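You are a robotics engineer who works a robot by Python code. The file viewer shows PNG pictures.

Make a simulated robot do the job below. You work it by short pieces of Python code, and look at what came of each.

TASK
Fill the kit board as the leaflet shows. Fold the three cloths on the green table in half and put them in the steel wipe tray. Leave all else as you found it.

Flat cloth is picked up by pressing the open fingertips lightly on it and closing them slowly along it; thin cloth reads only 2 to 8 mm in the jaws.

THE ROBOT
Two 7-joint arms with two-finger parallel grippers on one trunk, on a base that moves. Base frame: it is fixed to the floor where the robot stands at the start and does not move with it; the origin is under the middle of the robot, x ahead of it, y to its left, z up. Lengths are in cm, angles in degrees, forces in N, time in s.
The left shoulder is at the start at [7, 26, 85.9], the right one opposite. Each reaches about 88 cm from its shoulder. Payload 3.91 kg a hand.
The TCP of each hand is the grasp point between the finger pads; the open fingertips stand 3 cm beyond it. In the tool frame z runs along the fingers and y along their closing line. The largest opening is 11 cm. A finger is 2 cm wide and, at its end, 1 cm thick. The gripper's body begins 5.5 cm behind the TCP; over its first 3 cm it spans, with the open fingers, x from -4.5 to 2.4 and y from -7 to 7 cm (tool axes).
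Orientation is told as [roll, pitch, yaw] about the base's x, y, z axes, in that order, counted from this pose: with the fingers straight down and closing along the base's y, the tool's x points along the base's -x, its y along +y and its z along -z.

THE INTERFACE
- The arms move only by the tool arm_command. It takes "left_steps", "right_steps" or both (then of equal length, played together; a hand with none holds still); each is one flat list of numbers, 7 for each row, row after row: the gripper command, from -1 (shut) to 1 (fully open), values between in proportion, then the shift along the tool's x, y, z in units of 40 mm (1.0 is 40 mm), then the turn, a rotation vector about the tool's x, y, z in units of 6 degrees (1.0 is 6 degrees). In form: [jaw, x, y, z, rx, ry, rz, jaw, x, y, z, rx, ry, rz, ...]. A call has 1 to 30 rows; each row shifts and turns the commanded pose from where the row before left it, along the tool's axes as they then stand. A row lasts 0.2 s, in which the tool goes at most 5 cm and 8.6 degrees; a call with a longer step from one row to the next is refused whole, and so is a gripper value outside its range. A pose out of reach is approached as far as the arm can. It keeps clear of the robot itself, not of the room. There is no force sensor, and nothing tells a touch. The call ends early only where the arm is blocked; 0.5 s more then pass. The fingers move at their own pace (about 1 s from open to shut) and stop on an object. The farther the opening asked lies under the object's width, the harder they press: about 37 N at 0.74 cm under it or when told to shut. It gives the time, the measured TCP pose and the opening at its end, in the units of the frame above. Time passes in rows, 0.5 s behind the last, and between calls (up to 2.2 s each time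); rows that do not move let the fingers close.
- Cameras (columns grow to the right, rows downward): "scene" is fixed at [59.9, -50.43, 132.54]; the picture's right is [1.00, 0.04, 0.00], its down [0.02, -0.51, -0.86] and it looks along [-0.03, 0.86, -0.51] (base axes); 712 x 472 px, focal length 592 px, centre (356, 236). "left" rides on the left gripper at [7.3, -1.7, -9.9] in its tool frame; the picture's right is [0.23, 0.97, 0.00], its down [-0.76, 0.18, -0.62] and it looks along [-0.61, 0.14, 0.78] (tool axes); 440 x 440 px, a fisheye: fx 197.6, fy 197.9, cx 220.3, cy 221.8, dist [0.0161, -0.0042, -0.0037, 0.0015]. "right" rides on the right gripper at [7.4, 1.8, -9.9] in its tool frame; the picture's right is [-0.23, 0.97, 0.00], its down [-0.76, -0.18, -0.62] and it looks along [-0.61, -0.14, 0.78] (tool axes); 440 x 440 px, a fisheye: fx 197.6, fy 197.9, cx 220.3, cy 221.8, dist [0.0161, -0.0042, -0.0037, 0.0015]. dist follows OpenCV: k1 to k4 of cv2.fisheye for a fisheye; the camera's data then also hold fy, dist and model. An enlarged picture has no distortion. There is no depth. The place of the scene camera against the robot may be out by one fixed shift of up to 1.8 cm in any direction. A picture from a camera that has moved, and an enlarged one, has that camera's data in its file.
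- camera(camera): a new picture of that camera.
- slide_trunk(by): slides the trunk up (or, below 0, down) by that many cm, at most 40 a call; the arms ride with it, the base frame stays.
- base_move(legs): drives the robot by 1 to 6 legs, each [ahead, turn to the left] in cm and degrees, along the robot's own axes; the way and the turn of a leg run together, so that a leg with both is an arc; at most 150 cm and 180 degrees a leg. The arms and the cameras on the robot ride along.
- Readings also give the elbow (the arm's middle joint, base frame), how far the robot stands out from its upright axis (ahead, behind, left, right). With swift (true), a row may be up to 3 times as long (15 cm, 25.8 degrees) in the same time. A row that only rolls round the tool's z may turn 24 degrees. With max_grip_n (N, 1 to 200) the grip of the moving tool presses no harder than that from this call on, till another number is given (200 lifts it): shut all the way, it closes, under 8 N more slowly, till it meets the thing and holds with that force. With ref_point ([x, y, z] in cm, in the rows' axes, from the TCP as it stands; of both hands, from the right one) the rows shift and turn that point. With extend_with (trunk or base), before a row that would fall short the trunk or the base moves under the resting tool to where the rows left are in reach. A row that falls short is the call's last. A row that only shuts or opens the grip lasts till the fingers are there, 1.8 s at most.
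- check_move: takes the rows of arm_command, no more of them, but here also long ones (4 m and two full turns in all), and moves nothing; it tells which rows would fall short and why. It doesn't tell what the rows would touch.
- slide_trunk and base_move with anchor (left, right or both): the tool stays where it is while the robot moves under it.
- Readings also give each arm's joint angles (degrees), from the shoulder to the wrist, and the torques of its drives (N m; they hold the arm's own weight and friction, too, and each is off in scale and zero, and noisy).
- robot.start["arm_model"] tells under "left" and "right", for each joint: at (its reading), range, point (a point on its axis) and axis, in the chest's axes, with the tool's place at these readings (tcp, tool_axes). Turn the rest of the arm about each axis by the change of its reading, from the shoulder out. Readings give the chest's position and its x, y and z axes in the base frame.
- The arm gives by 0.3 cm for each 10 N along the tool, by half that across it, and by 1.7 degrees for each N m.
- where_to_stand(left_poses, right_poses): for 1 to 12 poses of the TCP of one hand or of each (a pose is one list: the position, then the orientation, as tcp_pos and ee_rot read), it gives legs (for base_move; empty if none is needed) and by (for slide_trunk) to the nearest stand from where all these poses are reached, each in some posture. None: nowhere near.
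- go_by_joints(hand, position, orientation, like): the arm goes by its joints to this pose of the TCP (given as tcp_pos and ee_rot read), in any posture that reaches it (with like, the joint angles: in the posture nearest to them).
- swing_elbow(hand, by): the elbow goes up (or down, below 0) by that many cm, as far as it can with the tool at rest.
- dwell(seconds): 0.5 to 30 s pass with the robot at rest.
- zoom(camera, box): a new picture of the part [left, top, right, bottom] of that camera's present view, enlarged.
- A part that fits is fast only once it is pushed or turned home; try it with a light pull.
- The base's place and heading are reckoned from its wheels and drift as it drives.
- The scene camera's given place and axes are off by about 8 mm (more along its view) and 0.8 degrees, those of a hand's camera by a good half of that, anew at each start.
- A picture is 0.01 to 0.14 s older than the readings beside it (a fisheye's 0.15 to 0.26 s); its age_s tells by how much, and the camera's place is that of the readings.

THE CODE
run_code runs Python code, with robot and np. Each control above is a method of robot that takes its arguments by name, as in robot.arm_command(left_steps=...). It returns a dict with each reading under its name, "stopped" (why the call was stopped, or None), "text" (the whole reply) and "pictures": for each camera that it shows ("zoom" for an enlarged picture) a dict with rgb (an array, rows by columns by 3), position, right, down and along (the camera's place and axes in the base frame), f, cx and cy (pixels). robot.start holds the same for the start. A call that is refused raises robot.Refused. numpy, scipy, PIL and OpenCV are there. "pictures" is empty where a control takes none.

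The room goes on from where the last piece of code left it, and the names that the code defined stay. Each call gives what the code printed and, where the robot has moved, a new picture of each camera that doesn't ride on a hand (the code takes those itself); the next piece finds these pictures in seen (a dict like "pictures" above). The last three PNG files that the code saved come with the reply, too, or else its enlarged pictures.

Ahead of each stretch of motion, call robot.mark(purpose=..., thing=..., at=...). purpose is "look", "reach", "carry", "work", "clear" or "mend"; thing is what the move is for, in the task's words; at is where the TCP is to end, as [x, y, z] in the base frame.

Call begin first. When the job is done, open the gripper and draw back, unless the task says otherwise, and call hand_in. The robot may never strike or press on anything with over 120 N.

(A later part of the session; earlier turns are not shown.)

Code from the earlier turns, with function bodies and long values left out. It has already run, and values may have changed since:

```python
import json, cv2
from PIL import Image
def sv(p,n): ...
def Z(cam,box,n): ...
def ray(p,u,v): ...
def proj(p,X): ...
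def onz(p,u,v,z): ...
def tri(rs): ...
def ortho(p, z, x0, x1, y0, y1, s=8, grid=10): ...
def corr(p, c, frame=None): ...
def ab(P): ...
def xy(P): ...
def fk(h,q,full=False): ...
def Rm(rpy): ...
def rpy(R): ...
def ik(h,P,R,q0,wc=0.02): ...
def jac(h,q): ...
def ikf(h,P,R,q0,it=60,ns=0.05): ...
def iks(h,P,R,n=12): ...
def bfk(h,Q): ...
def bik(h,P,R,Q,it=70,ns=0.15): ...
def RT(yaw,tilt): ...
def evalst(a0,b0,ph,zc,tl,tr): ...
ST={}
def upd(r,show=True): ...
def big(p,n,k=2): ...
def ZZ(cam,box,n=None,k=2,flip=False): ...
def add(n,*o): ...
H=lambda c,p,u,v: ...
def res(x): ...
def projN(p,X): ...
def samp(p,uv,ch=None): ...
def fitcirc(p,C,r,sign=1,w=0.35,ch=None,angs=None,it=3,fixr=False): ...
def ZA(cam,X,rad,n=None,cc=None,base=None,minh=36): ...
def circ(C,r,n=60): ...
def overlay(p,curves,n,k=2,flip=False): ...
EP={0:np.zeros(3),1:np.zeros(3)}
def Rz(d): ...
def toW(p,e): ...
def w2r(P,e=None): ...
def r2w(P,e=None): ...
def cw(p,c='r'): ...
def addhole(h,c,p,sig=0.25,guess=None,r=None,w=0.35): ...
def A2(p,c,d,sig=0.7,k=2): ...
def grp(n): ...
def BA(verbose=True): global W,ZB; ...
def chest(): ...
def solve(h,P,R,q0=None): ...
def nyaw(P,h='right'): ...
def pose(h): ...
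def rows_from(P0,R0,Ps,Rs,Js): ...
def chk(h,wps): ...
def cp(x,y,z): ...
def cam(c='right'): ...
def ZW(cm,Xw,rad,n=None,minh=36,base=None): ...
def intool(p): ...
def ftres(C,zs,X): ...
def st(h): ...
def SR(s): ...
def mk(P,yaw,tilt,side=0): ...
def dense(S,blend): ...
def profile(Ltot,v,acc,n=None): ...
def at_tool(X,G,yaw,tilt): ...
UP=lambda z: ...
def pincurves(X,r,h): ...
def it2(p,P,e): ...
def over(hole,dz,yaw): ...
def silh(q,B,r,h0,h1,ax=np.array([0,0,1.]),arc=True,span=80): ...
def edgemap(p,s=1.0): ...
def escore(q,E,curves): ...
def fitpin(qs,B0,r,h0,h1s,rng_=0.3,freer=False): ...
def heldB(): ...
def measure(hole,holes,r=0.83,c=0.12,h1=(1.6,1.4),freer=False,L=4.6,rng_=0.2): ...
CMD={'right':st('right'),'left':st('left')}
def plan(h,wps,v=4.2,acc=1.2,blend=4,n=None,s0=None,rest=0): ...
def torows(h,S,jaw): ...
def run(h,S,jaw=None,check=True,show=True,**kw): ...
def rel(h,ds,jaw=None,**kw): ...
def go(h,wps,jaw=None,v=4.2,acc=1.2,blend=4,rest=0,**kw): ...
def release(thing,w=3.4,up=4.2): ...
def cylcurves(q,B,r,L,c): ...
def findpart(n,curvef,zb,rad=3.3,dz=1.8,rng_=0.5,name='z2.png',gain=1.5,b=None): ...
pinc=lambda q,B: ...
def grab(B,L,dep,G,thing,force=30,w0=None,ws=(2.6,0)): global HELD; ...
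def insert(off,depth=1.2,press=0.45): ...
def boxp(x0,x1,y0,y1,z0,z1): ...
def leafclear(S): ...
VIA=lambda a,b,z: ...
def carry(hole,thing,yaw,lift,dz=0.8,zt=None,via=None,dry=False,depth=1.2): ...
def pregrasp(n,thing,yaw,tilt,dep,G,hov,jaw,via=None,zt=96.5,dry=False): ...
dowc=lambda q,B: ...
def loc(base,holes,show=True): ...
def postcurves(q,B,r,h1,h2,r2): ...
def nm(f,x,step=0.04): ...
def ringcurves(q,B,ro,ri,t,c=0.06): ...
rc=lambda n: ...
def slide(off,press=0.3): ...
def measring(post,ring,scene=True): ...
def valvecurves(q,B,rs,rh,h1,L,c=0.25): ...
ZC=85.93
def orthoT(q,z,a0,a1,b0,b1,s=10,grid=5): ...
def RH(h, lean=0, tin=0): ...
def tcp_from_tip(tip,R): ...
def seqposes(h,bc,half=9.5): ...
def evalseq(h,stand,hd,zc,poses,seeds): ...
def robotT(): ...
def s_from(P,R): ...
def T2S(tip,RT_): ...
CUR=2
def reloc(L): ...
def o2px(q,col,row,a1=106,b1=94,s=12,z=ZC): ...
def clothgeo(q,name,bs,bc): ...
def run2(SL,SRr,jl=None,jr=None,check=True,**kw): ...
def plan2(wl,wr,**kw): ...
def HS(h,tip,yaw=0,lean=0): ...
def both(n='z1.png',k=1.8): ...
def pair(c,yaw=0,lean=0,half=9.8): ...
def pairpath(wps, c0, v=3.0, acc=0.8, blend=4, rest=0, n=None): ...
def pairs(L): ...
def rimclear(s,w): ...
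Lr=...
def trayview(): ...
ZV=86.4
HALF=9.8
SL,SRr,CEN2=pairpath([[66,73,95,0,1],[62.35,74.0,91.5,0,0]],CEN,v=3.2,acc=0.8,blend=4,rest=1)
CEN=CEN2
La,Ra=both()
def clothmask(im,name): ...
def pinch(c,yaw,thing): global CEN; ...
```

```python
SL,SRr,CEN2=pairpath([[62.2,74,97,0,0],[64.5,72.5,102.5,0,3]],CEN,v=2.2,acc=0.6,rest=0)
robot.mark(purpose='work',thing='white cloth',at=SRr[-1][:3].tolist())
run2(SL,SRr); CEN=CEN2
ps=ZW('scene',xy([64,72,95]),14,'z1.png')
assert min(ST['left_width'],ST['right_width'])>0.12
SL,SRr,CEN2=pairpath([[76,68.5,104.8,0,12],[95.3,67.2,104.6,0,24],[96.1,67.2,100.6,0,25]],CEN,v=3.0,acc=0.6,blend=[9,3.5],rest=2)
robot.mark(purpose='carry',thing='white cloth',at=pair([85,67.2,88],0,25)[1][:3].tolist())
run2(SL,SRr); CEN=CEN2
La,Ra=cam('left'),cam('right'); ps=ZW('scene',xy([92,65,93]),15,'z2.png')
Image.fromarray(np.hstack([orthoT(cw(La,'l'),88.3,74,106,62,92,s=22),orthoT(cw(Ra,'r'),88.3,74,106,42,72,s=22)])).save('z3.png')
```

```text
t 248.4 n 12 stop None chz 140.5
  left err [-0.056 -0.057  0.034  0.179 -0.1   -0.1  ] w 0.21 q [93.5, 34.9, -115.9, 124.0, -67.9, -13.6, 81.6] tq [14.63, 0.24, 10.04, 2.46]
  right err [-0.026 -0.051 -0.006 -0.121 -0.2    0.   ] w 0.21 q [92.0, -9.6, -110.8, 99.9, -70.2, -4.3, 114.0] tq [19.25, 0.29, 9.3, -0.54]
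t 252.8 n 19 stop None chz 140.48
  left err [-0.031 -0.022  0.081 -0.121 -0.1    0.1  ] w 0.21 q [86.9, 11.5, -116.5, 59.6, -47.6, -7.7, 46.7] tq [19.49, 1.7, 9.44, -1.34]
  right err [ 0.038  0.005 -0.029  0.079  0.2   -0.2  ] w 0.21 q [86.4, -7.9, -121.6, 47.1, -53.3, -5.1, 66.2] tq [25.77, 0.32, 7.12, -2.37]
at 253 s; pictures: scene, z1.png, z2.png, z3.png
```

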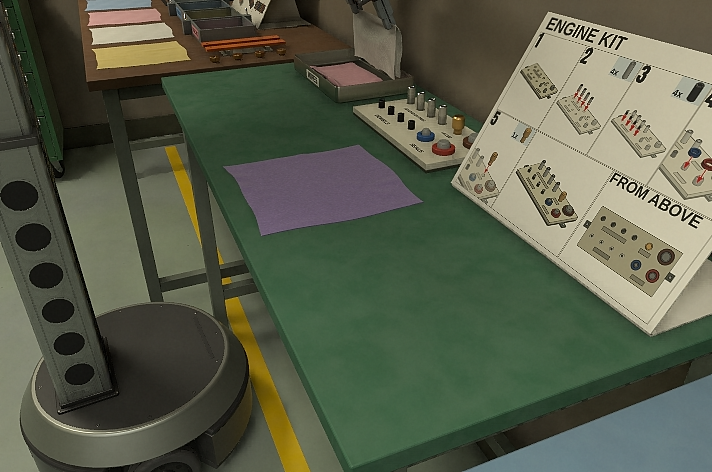

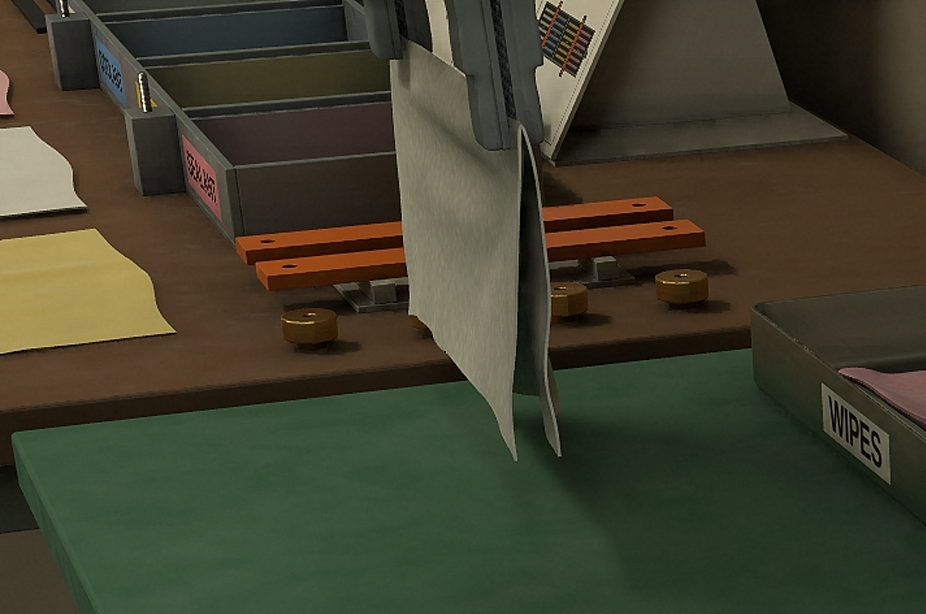

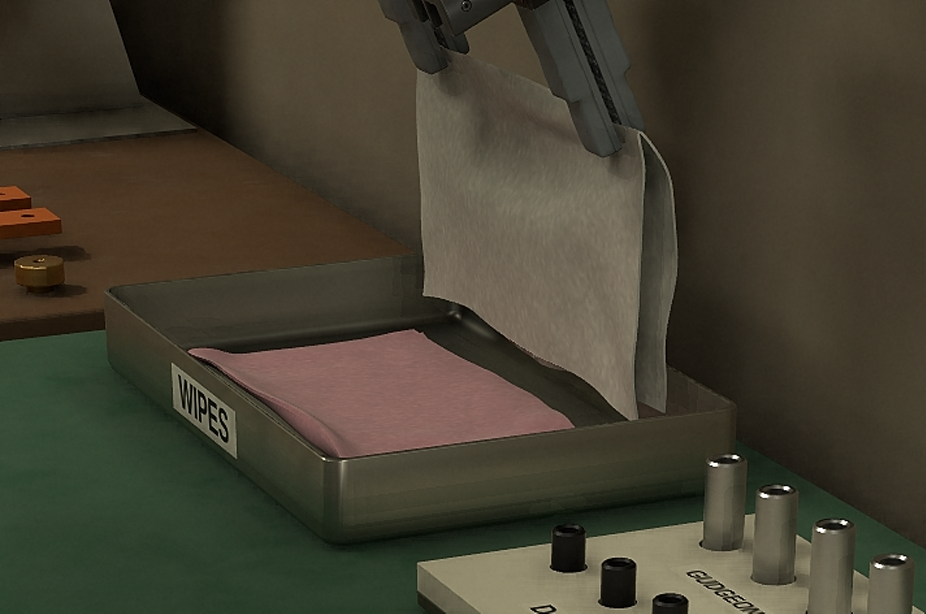

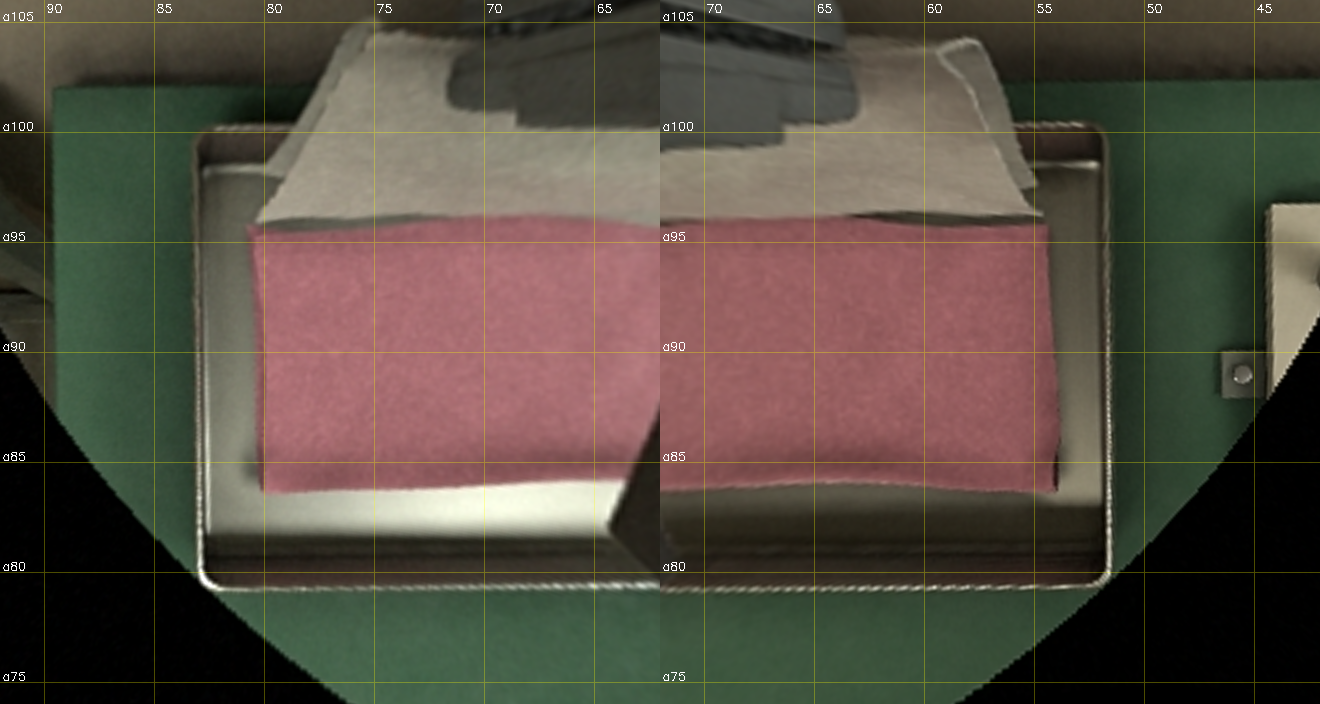

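```python
SL,SRr,CEN2=pairpath([[96.7,67.2,99.1,0,25],[94.6,67.2,97.5,0,25],[88.2,67.2,91.2,0,25],[84.8,67.2,88.0,0,25]],CEN,v=1.3,acc=0.5,blend=[0.8,2,2],rest=1)
run2(SL,SRr); CEN=CEN2
La,Ra=both(); ps=ZW('scene',xy([90,67,88]),12,'z2.png')
Image.fromarray(np.hstack([orthoT(cw(La,'l'),86.9,74,106,62,92,s=22),orthoT(cw(Ra,'r'),86.9,74,106,42,72,s=22)])).save('z3.png')
```

```text
t 257.2 n 17 stop None chz 140.47
  left err [ 0.    -0.055  0.031 -0.121 -0.1    0.1  ] w 0.21 q [75.8, 17.8, -121.6, 77.6, -37.2, -26.7, 52.3] tq [17.18, 2.33, 9.56, 0.78]
  right err [ 0.06  -0.018  0.031  0.079  0.2   -0.2  ] w 0.21 q [74.4, -4.5, -122.2, 64.3, -49.7, -26.0, 76.2] tq [22.87, -1.21, 8.54, -0.79]
at 257 s; pictures: scene, z1.png, z2.png, z3.png
```

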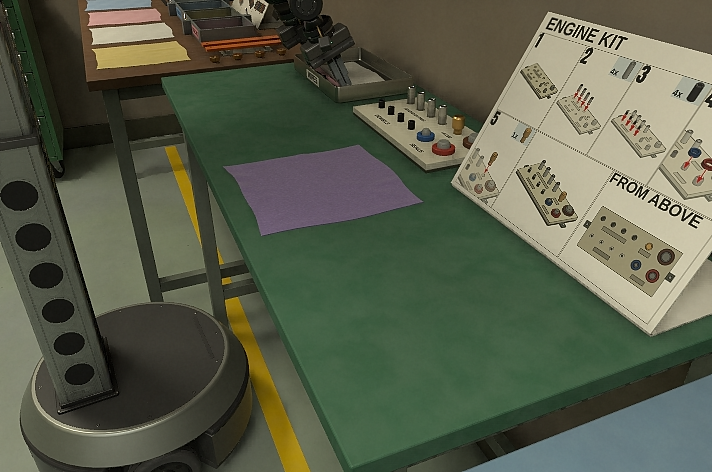

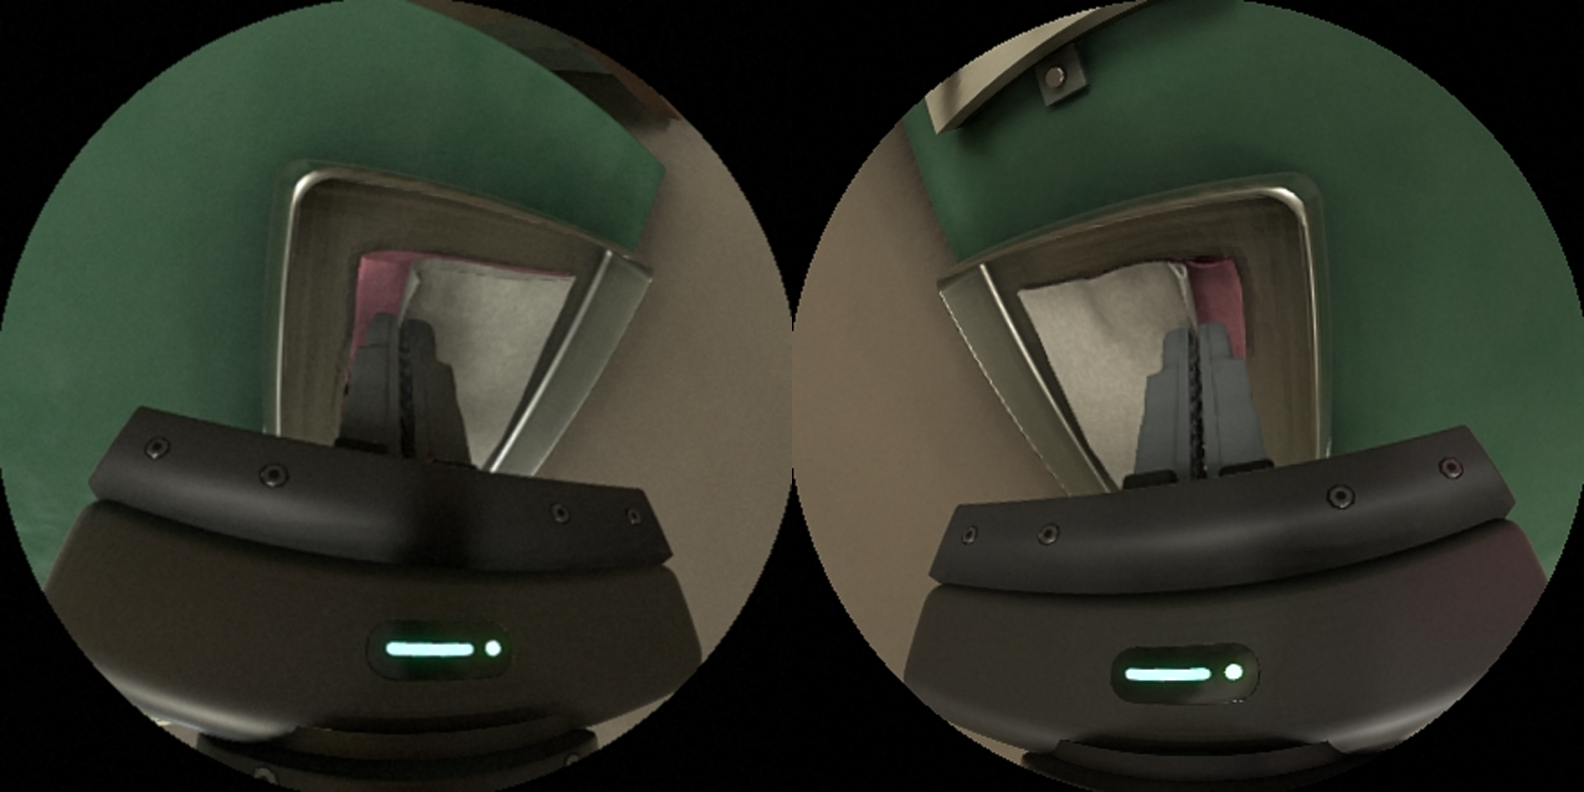

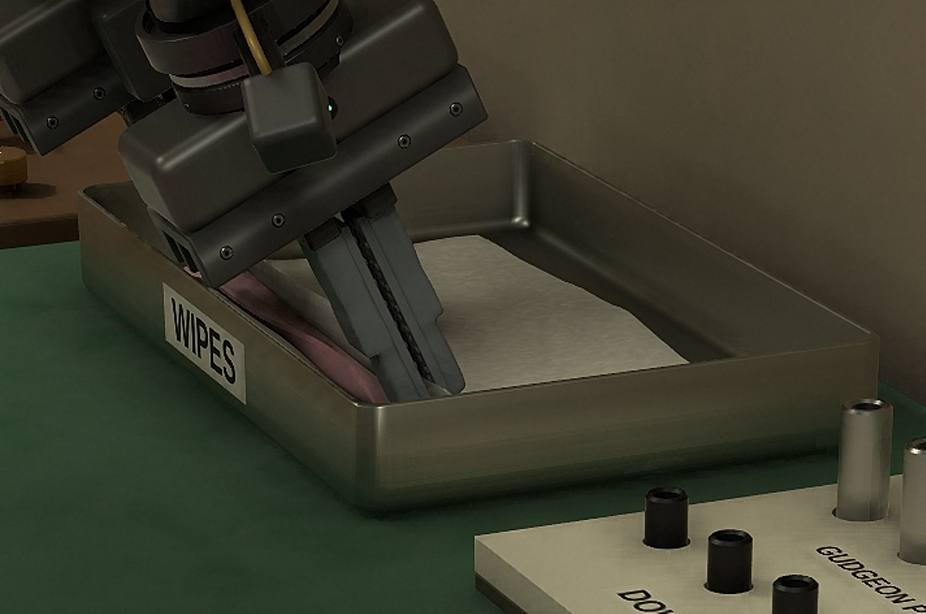

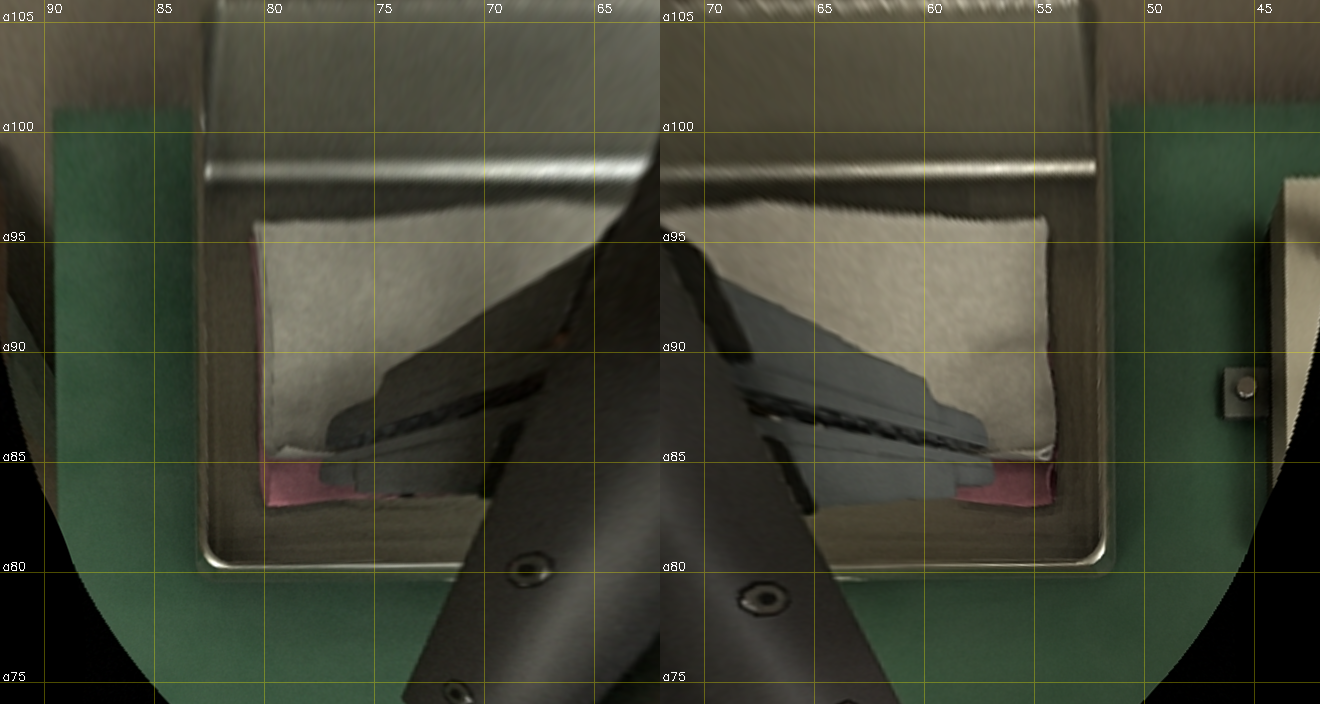

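```python
Lr=np.array([[84.75,67.2,88.05,0,25],[84.5,67.2,88.15,0,23],[84.0,67.2,88.3,0,19],[83.5,67.2,88.65,0,15],[83.0,67.2,89.4,0,12],[82.5,67.2,90.7,0,10],[81.9,67.2,92.7,0,8],[81.2,67.2,94.7,0,7],[80.7,67.2,95.8,0,6],[80.7,67.2,95.8,0,6]])
print([round(rimclear(s,1.2),2) for s in Lr])
SL,SRr=pairs(Lr); robot.mark(purpose='clear',thing='white cloth',at=SRr[-1][:3].tolist())
run2(SL,SRr,1.2); CEN=Lr[-1]
ZV=86.9; trayview()
```

```text
[np.float64(1.31), np.float64(1.23), np.float64(1.02), np.float64(1.3), np.float64(1.07), 9, 9, 9, 9, 9]
t 260.0 n 10 stop None chz 140.54
  left err [ 0.038 -0.009  0.086  0.079 -0.3    0.1  ] w 1.21 q [85.0, 17.7, -114.8, 80.6, -60.3, -6.0, 58.8] tq [17.31, 0.77, 10.48, 0.26]
  right err [ 0.158 -0.003  0.006  0.079  0.    -0.2  ] w 1.21 q [82.9, -2.1, -112.9, 68.8, -65.0, -4.8, 77.4] tq [23.23, -0.67, 9.15, -0.46]
at 260 s; pictures: scene, z1.png, z2.png, z3.png
```

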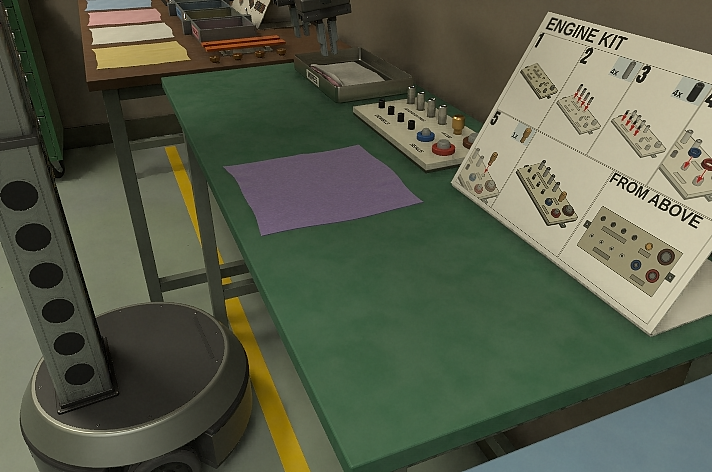

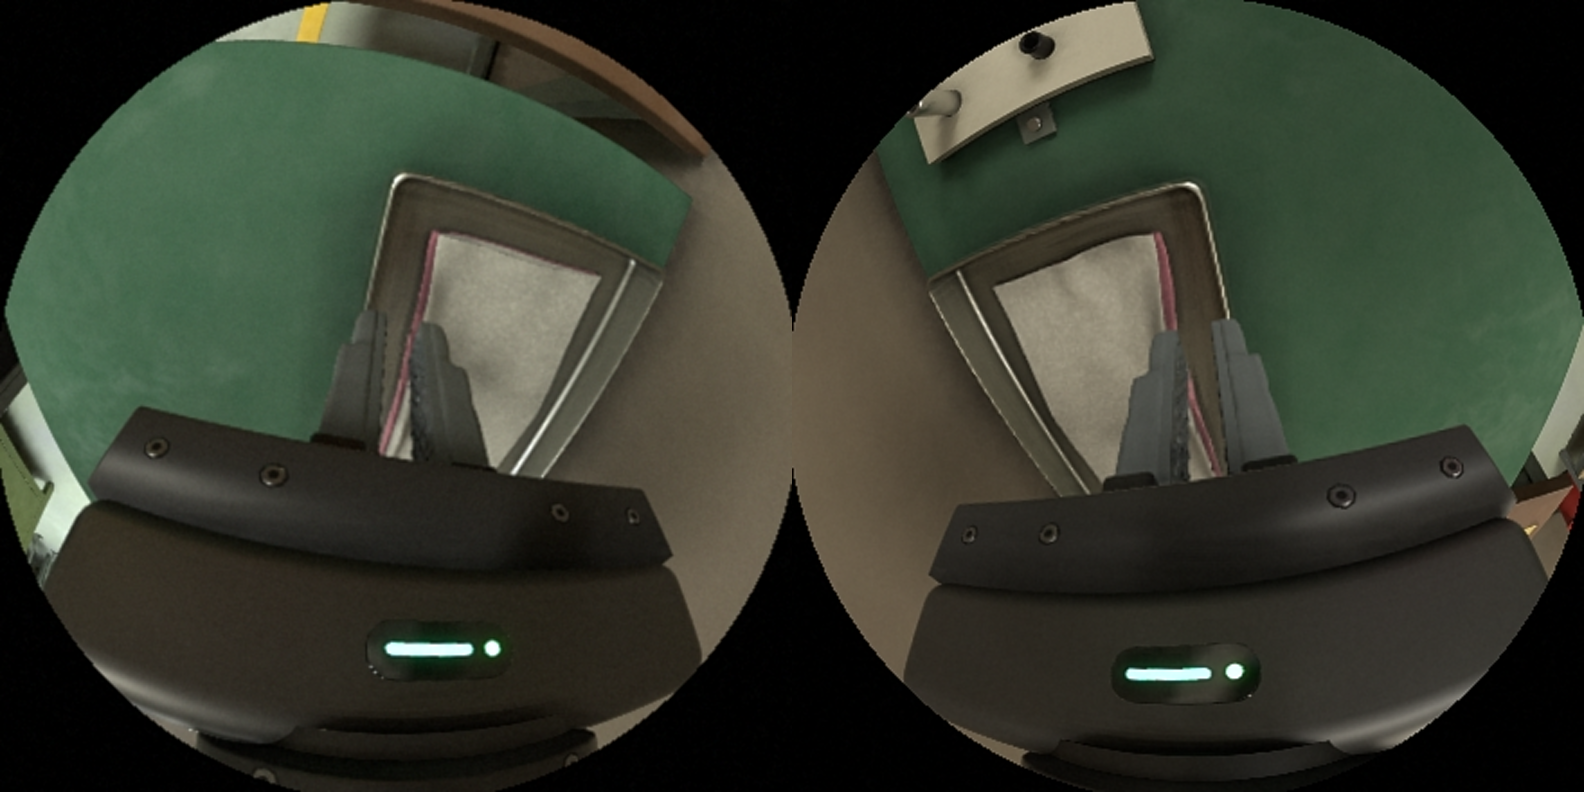

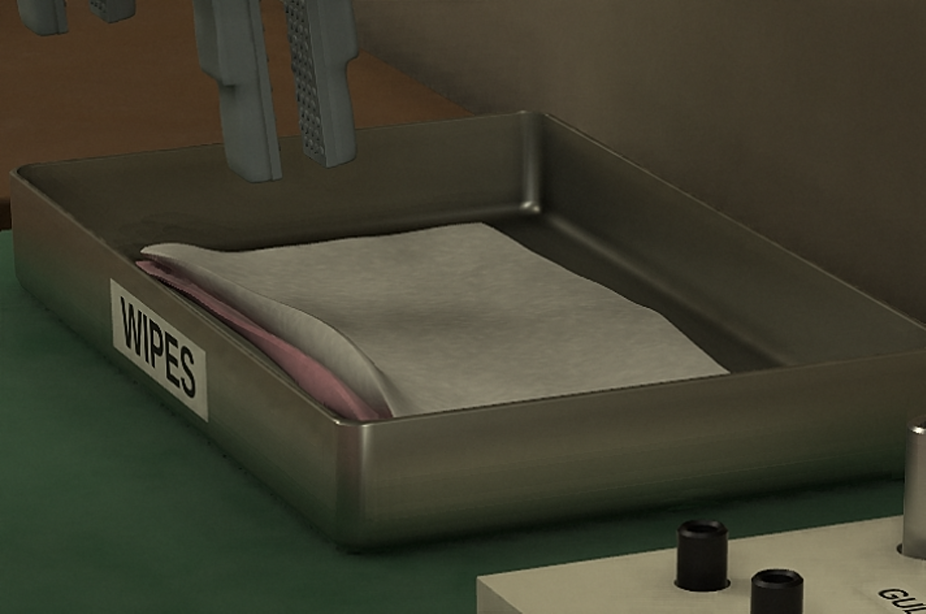

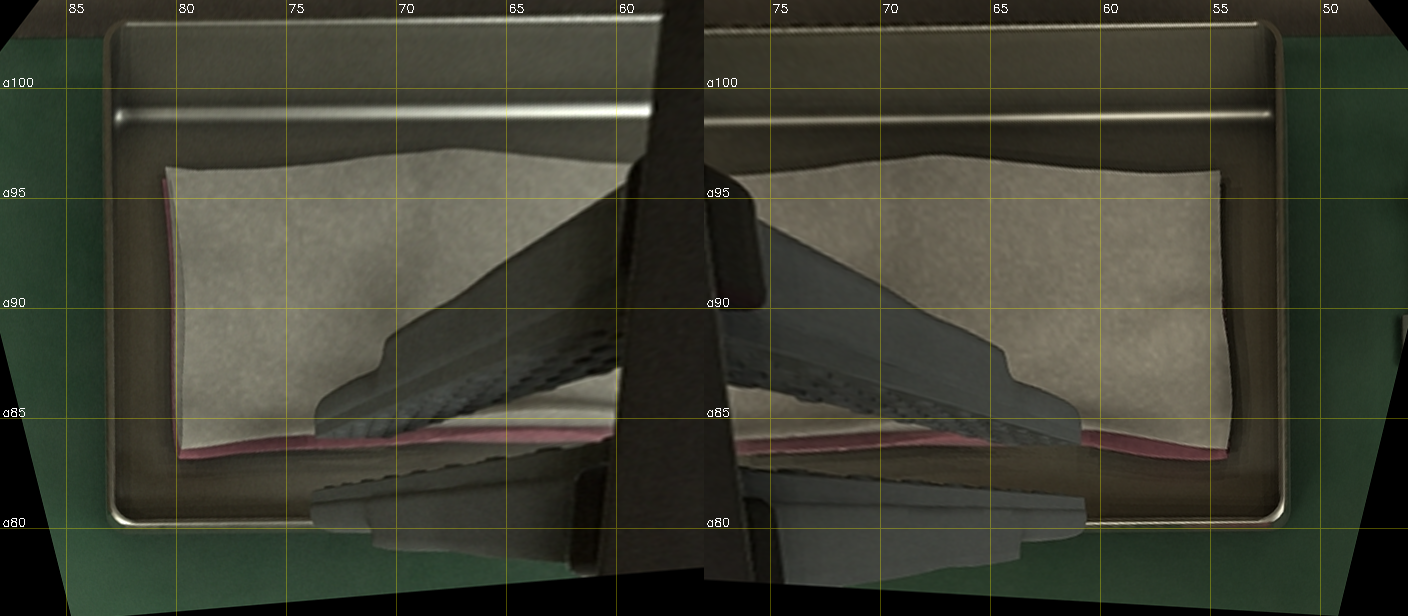

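```python
def turn(d):
    global CUR,CEN
    dl={h:CMD[h]-st(h) for h in CMD}
    upd(robot.base_move(legs=[[0,float(d)]])); EP[CUR+1]=EP[CUR].copy(); CUR+=1
    for h in CMD: CMD[h]=st(h)+np.r_[Rz(d)@dl[h][:3],dl[h][3:]]
    tips={h:ab(r2w(CMD[h][:3]+SR(CMD[h])@[0,0,3])) for h in CMD}; v=tips['left']-tips['right']
    CEN=np.r_[(tips['left']+tips['right'])/2,np.degrees(np.arctan2(-v[0],v[1])),CEN[4]]; print('robot',robotT(),'CEN',CEN,'half',np.linalg.norm(v)/2)
robot.mark(purpose='reach',thing='purple cloth',at=pair([62.5,14,85.85])[1][:3].tolist())
turn(-38-robotT()[1])
SL,SRr,CEN2=pairpath([[62.5,14.2,92,0,0]],CEN,v=3.0,acc=0.8,rest=2)
print(len(SL),leafclear(SRr),SL[0]-CMD['left'],SRr[0]-CMD['right'])
run2(SL,SRr,4.5); CEN=CEN2
La,Ra=both()
Image.fromarray(np.hstack([orthoT(cw(La,'l'),ZC,44,80,6,34,s=24),orthoT(cw(Ra,'r'),ZC,44,80,-6,22,s=24)])).save('z3.png')
print(clothgeo(cw(La,'l'),'purple',[26,24.5,23.8],14)); print(clothgeo(cw(Ra,'r'),'purple',[2.5,3.5,4.4],14))
```

```text
t 262.5 stop None | R [51.43, 44.76, 98.76] [-6.1, 0.0, 71.6] 1.21 [82.8, -2.1, -112.8, 68.9, -65.0, -4.9, 77.4] | L [57.64, 63.36, 98.8] [6.1, 0.3, -108.5] 1.21 [84.8, 17.7, -114.8, 80.5, -60.3, -6.0, 58.8] | chest [-2.36, 60.39, 140.54] [-2.25, 60.12, -13.6]
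robot (array([24.484, 54.803]), np.float64(-38.720565026028524)) CEN [ 73.52   25.088  95.75  -43.924   6.   ] half 9.78260839971251
14 16.842790099493435 [-0.257 -0.251 -0.06   0.719 -0.    -0.129] [ 0.033 -0.383 -0.1    0.619 -0.     0.029]
t 265.4 n 14 stop None chz 140.52
  left err [ 0.023 -0.119 -0.02  -0.021 -0.4    0.2  ] w 4.51 q [73.8, -3.9, -104.6, 69.7, -72.3, -10.6, 112.8] tq [16.47, -0.37, 9.76, 2.77]
  right err [ 0.133 -0.203 -0.03   0.279 -0.1   -0.3  ] w 4.51 q [83.4, 5.3, -128.5, 56.3, -52.5, 14.5, 19.3] tq [24.98, -0.27, 7.27, -2.46]
([(26, np.float64(48.94), np.float64(74.94), np.float64(61.94)), (24.5, np.float64(49.28), np.float64(74.94), np.float64(62.11)), (23.8, np.float64(49.39), np.float64(75.0), np.float64(62.19))], (np.float64(10.777777777777779), np.float64(26.22222222222222)))
([(2.5, np.float64(48.94), np.float64(74.67), np.float64(61.81)), (3.5, np.float64(49.11), np.float64(74.67), np.float64(61.89)), (4.4, np.float64(49.22), np.float64(74.67), np.float64(61.94))], (np.float64(0.11111111111111427), np.float64(19.77777777777778)))
at 265 s; pictures: scene, z1.png, z3.png
```

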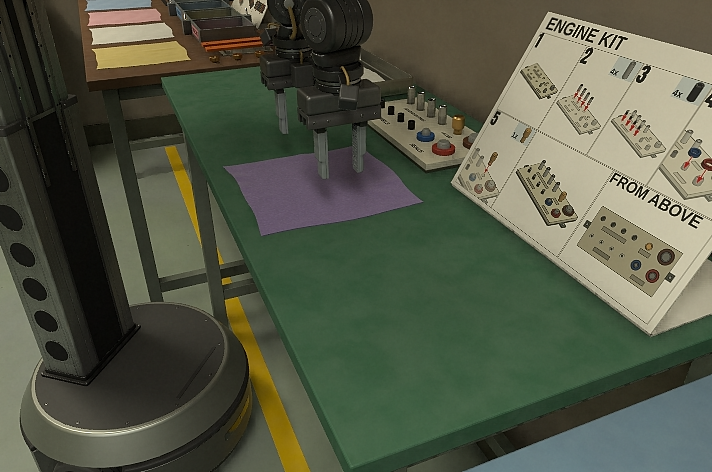

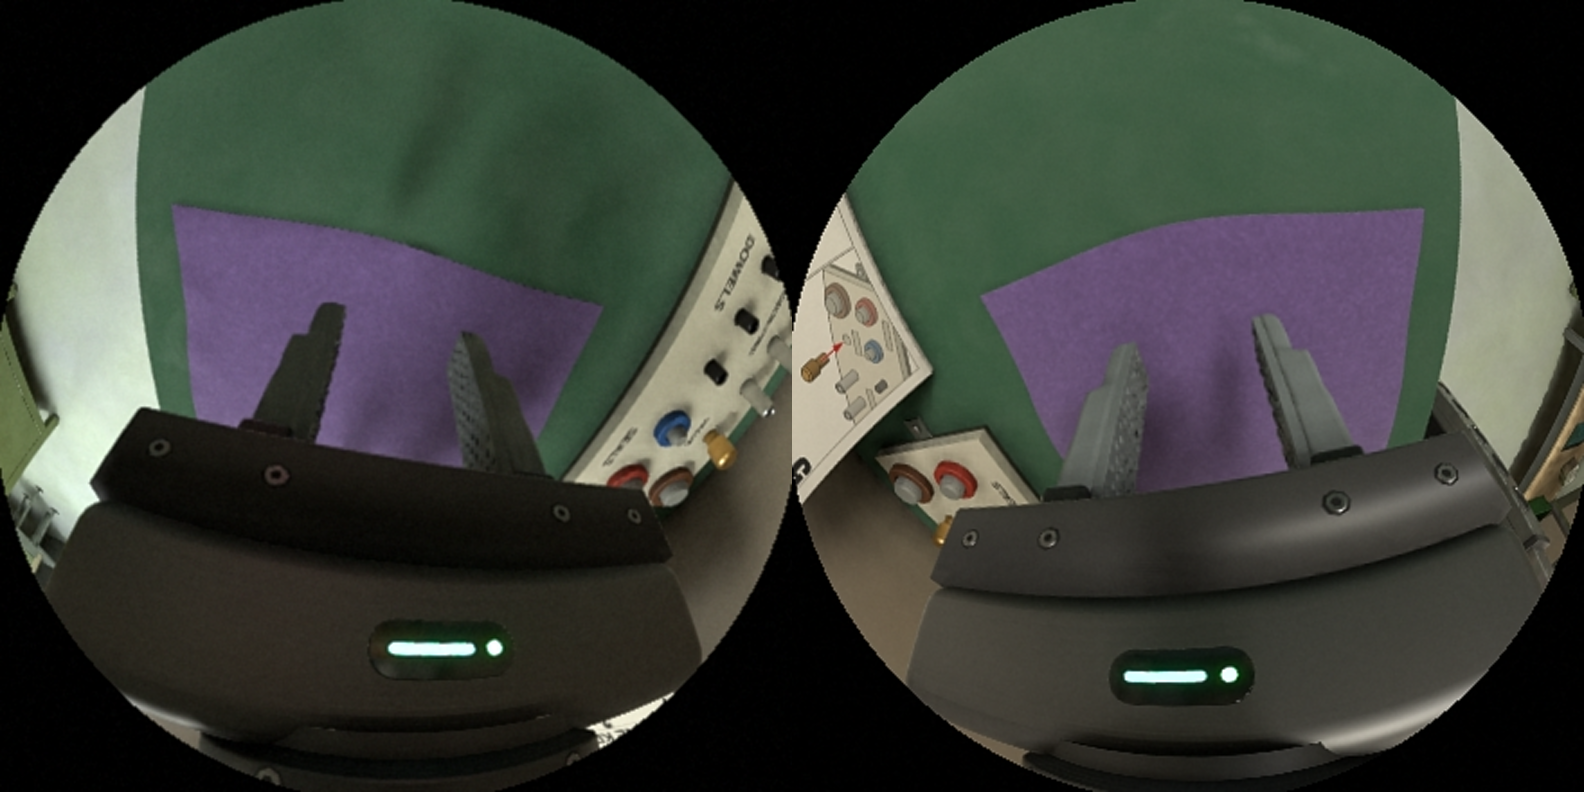

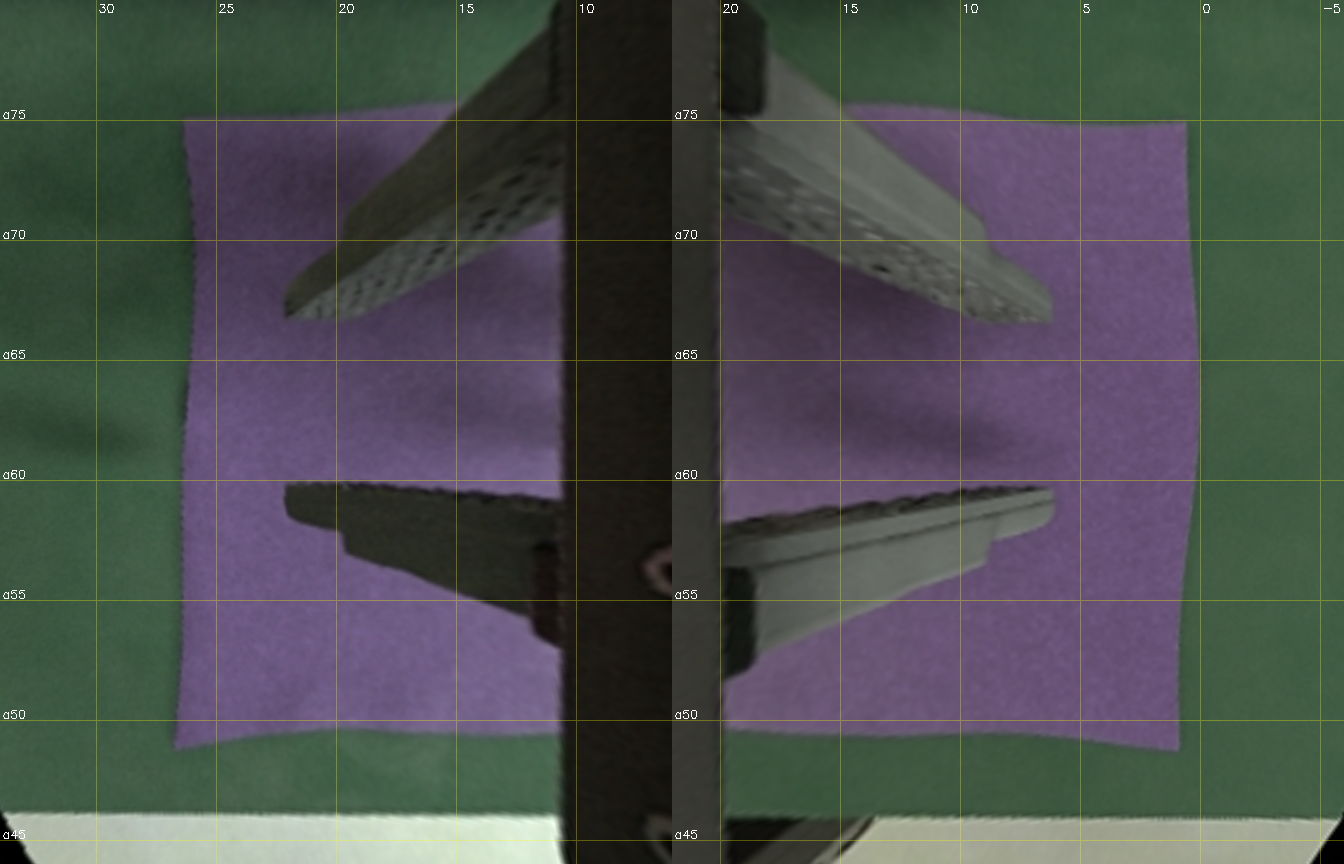

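```python
pinch([62.05,13.55],-0.7,'purple cloth')
both(); ps=ZW('scene',xy([62,14,88]),13,'z2.png')
```

```text
t 271.7 n 17 stop None chz 140.51
  left err [ 0.026 -0.109  0.29   0.179  0.1    0.3  ] w 0.21 q [68.1, -7.4, -108.6, 57.9, -65.5, -10.7, 104.9] tq [13.96, -1.29, 6.69, 2.24]
  right err [ 0.103 -0.133  0.3   -0.021 -0.2    0.   ] w 0.21 q [74.1, 2.0, -126.8, 40.8, -52.6, 15.2, 11.3] tq [23.16, -0.53, 6.09, -1.95]
at 272 s; pictures: scene, z1.png, z2.png
```

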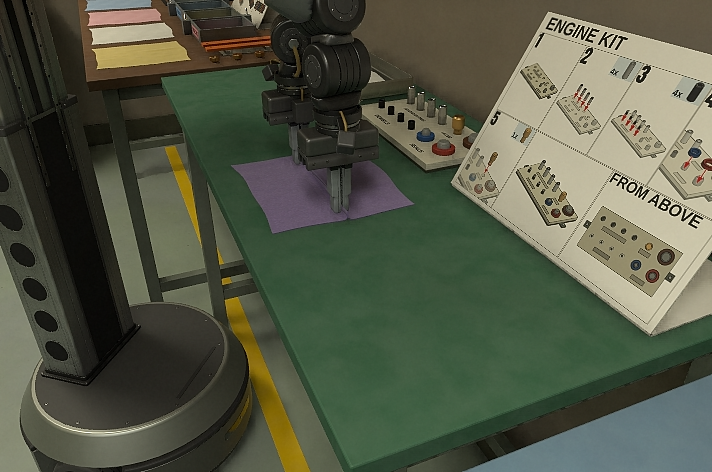

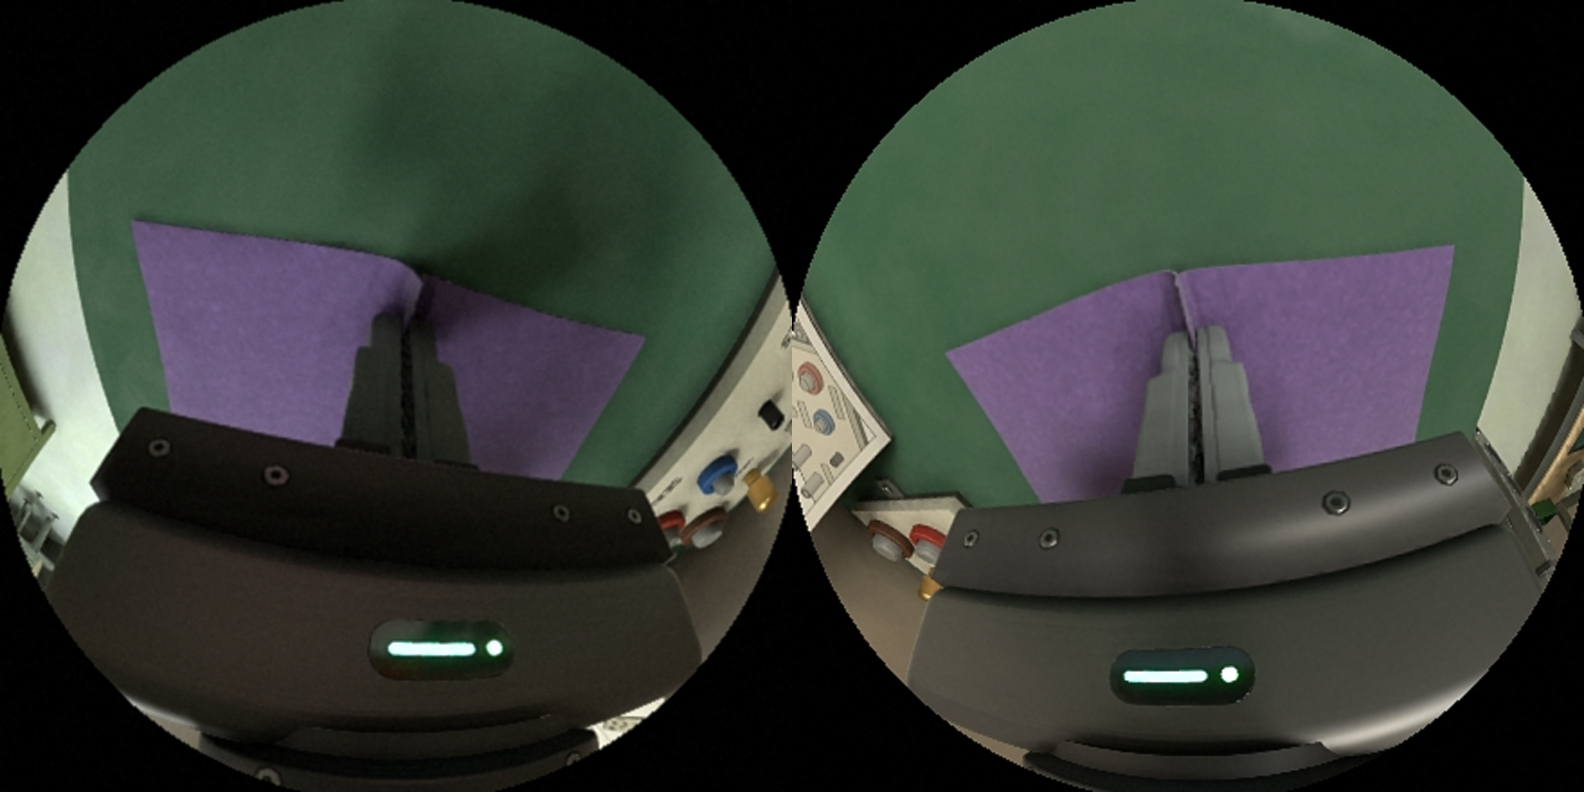

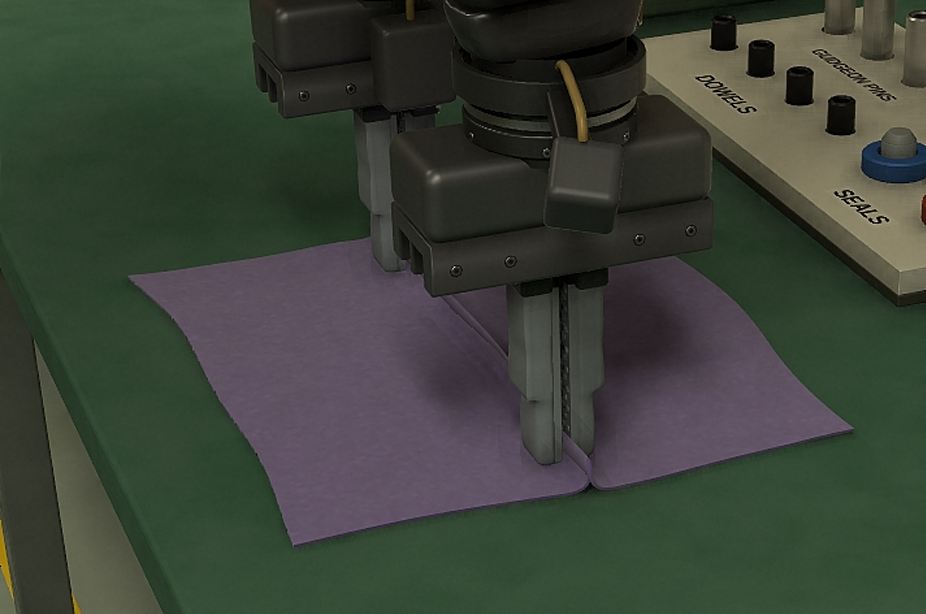

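```python
SL,SRr,CEN2=pairpath([[62.05,13.6,98.5,-0.7,0],[61,21.5,104.6,-16,2]],CEN,v=2.3,acc=0.6,blend=4,rest=0)
robot.mark(purpose='work',thing='purple cloth',at=SRr[-1][:3].tolist())
run2(SL,SRr); CEN=CEN2
ps=ZW('scene',xy([61,21,97]),15,'z1.png')
assert min(ST['left_width'],ST['right_width'])>0.12
robot.mark(purpose='carry',thing='purple cloth',at=pair([85,67.2,88.7],0,25)[1][:3].tolist())
turn(6-robotT()[1])
La,Ra=both('z2.png')
Image.fromarray(np.hstack([orthoT(cw(La,'l'),89.75,64,106,46,92,s=16),orthoT(cw(Ra,'r'),87.58,64,106,24,70,s=16)])).save('z3.png')
```

```text
t 275.0 n 14 stop None chz 140.39
  left err [-0.003 -0.178  0.052  0.279 -0.2    0.2  ] w 0.21 q [96.0, 5.5, -112.1, 104.8, -69.0, -1.4, 121.2] tq [16.0, 1.48, 10.32, -0.04]
  right err [ 0.11  -0.156 -0.028  0.379 -0.2   -0.2  ] w 0.21 q [92.8, 16.0, -108.2, 93.2, -71.4, -0.2, 54.0] tq [22.76, 0.19, 10.01, -0.58]
t 278.3 stop None | R [49.6, 77.5, 107.52] [-2.2, 0.2, 144.5] 0.21 [93.2, 15.7, -109.6, 93.2, -70.0, 0.2, 54.4] | L [33.64, 88.89, 107.62] [2.2, 0.2, -35.7] 0.21 [95.7, 5.5, -112.3, 104.6, -68.9, -1.7, 120.9] | chest [-2.35, 60.27, 140.61] [-2.53, 60.47, 31.4]
robot (array([24.379, 55.239]), np.float64(6.279434973971476)) CEN [ 73.986  57.262 104.56   29.029   2.   ] half 9.80506902815301
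at 278 s; pictures: scene, z1.png, z2.png, z3.png
```

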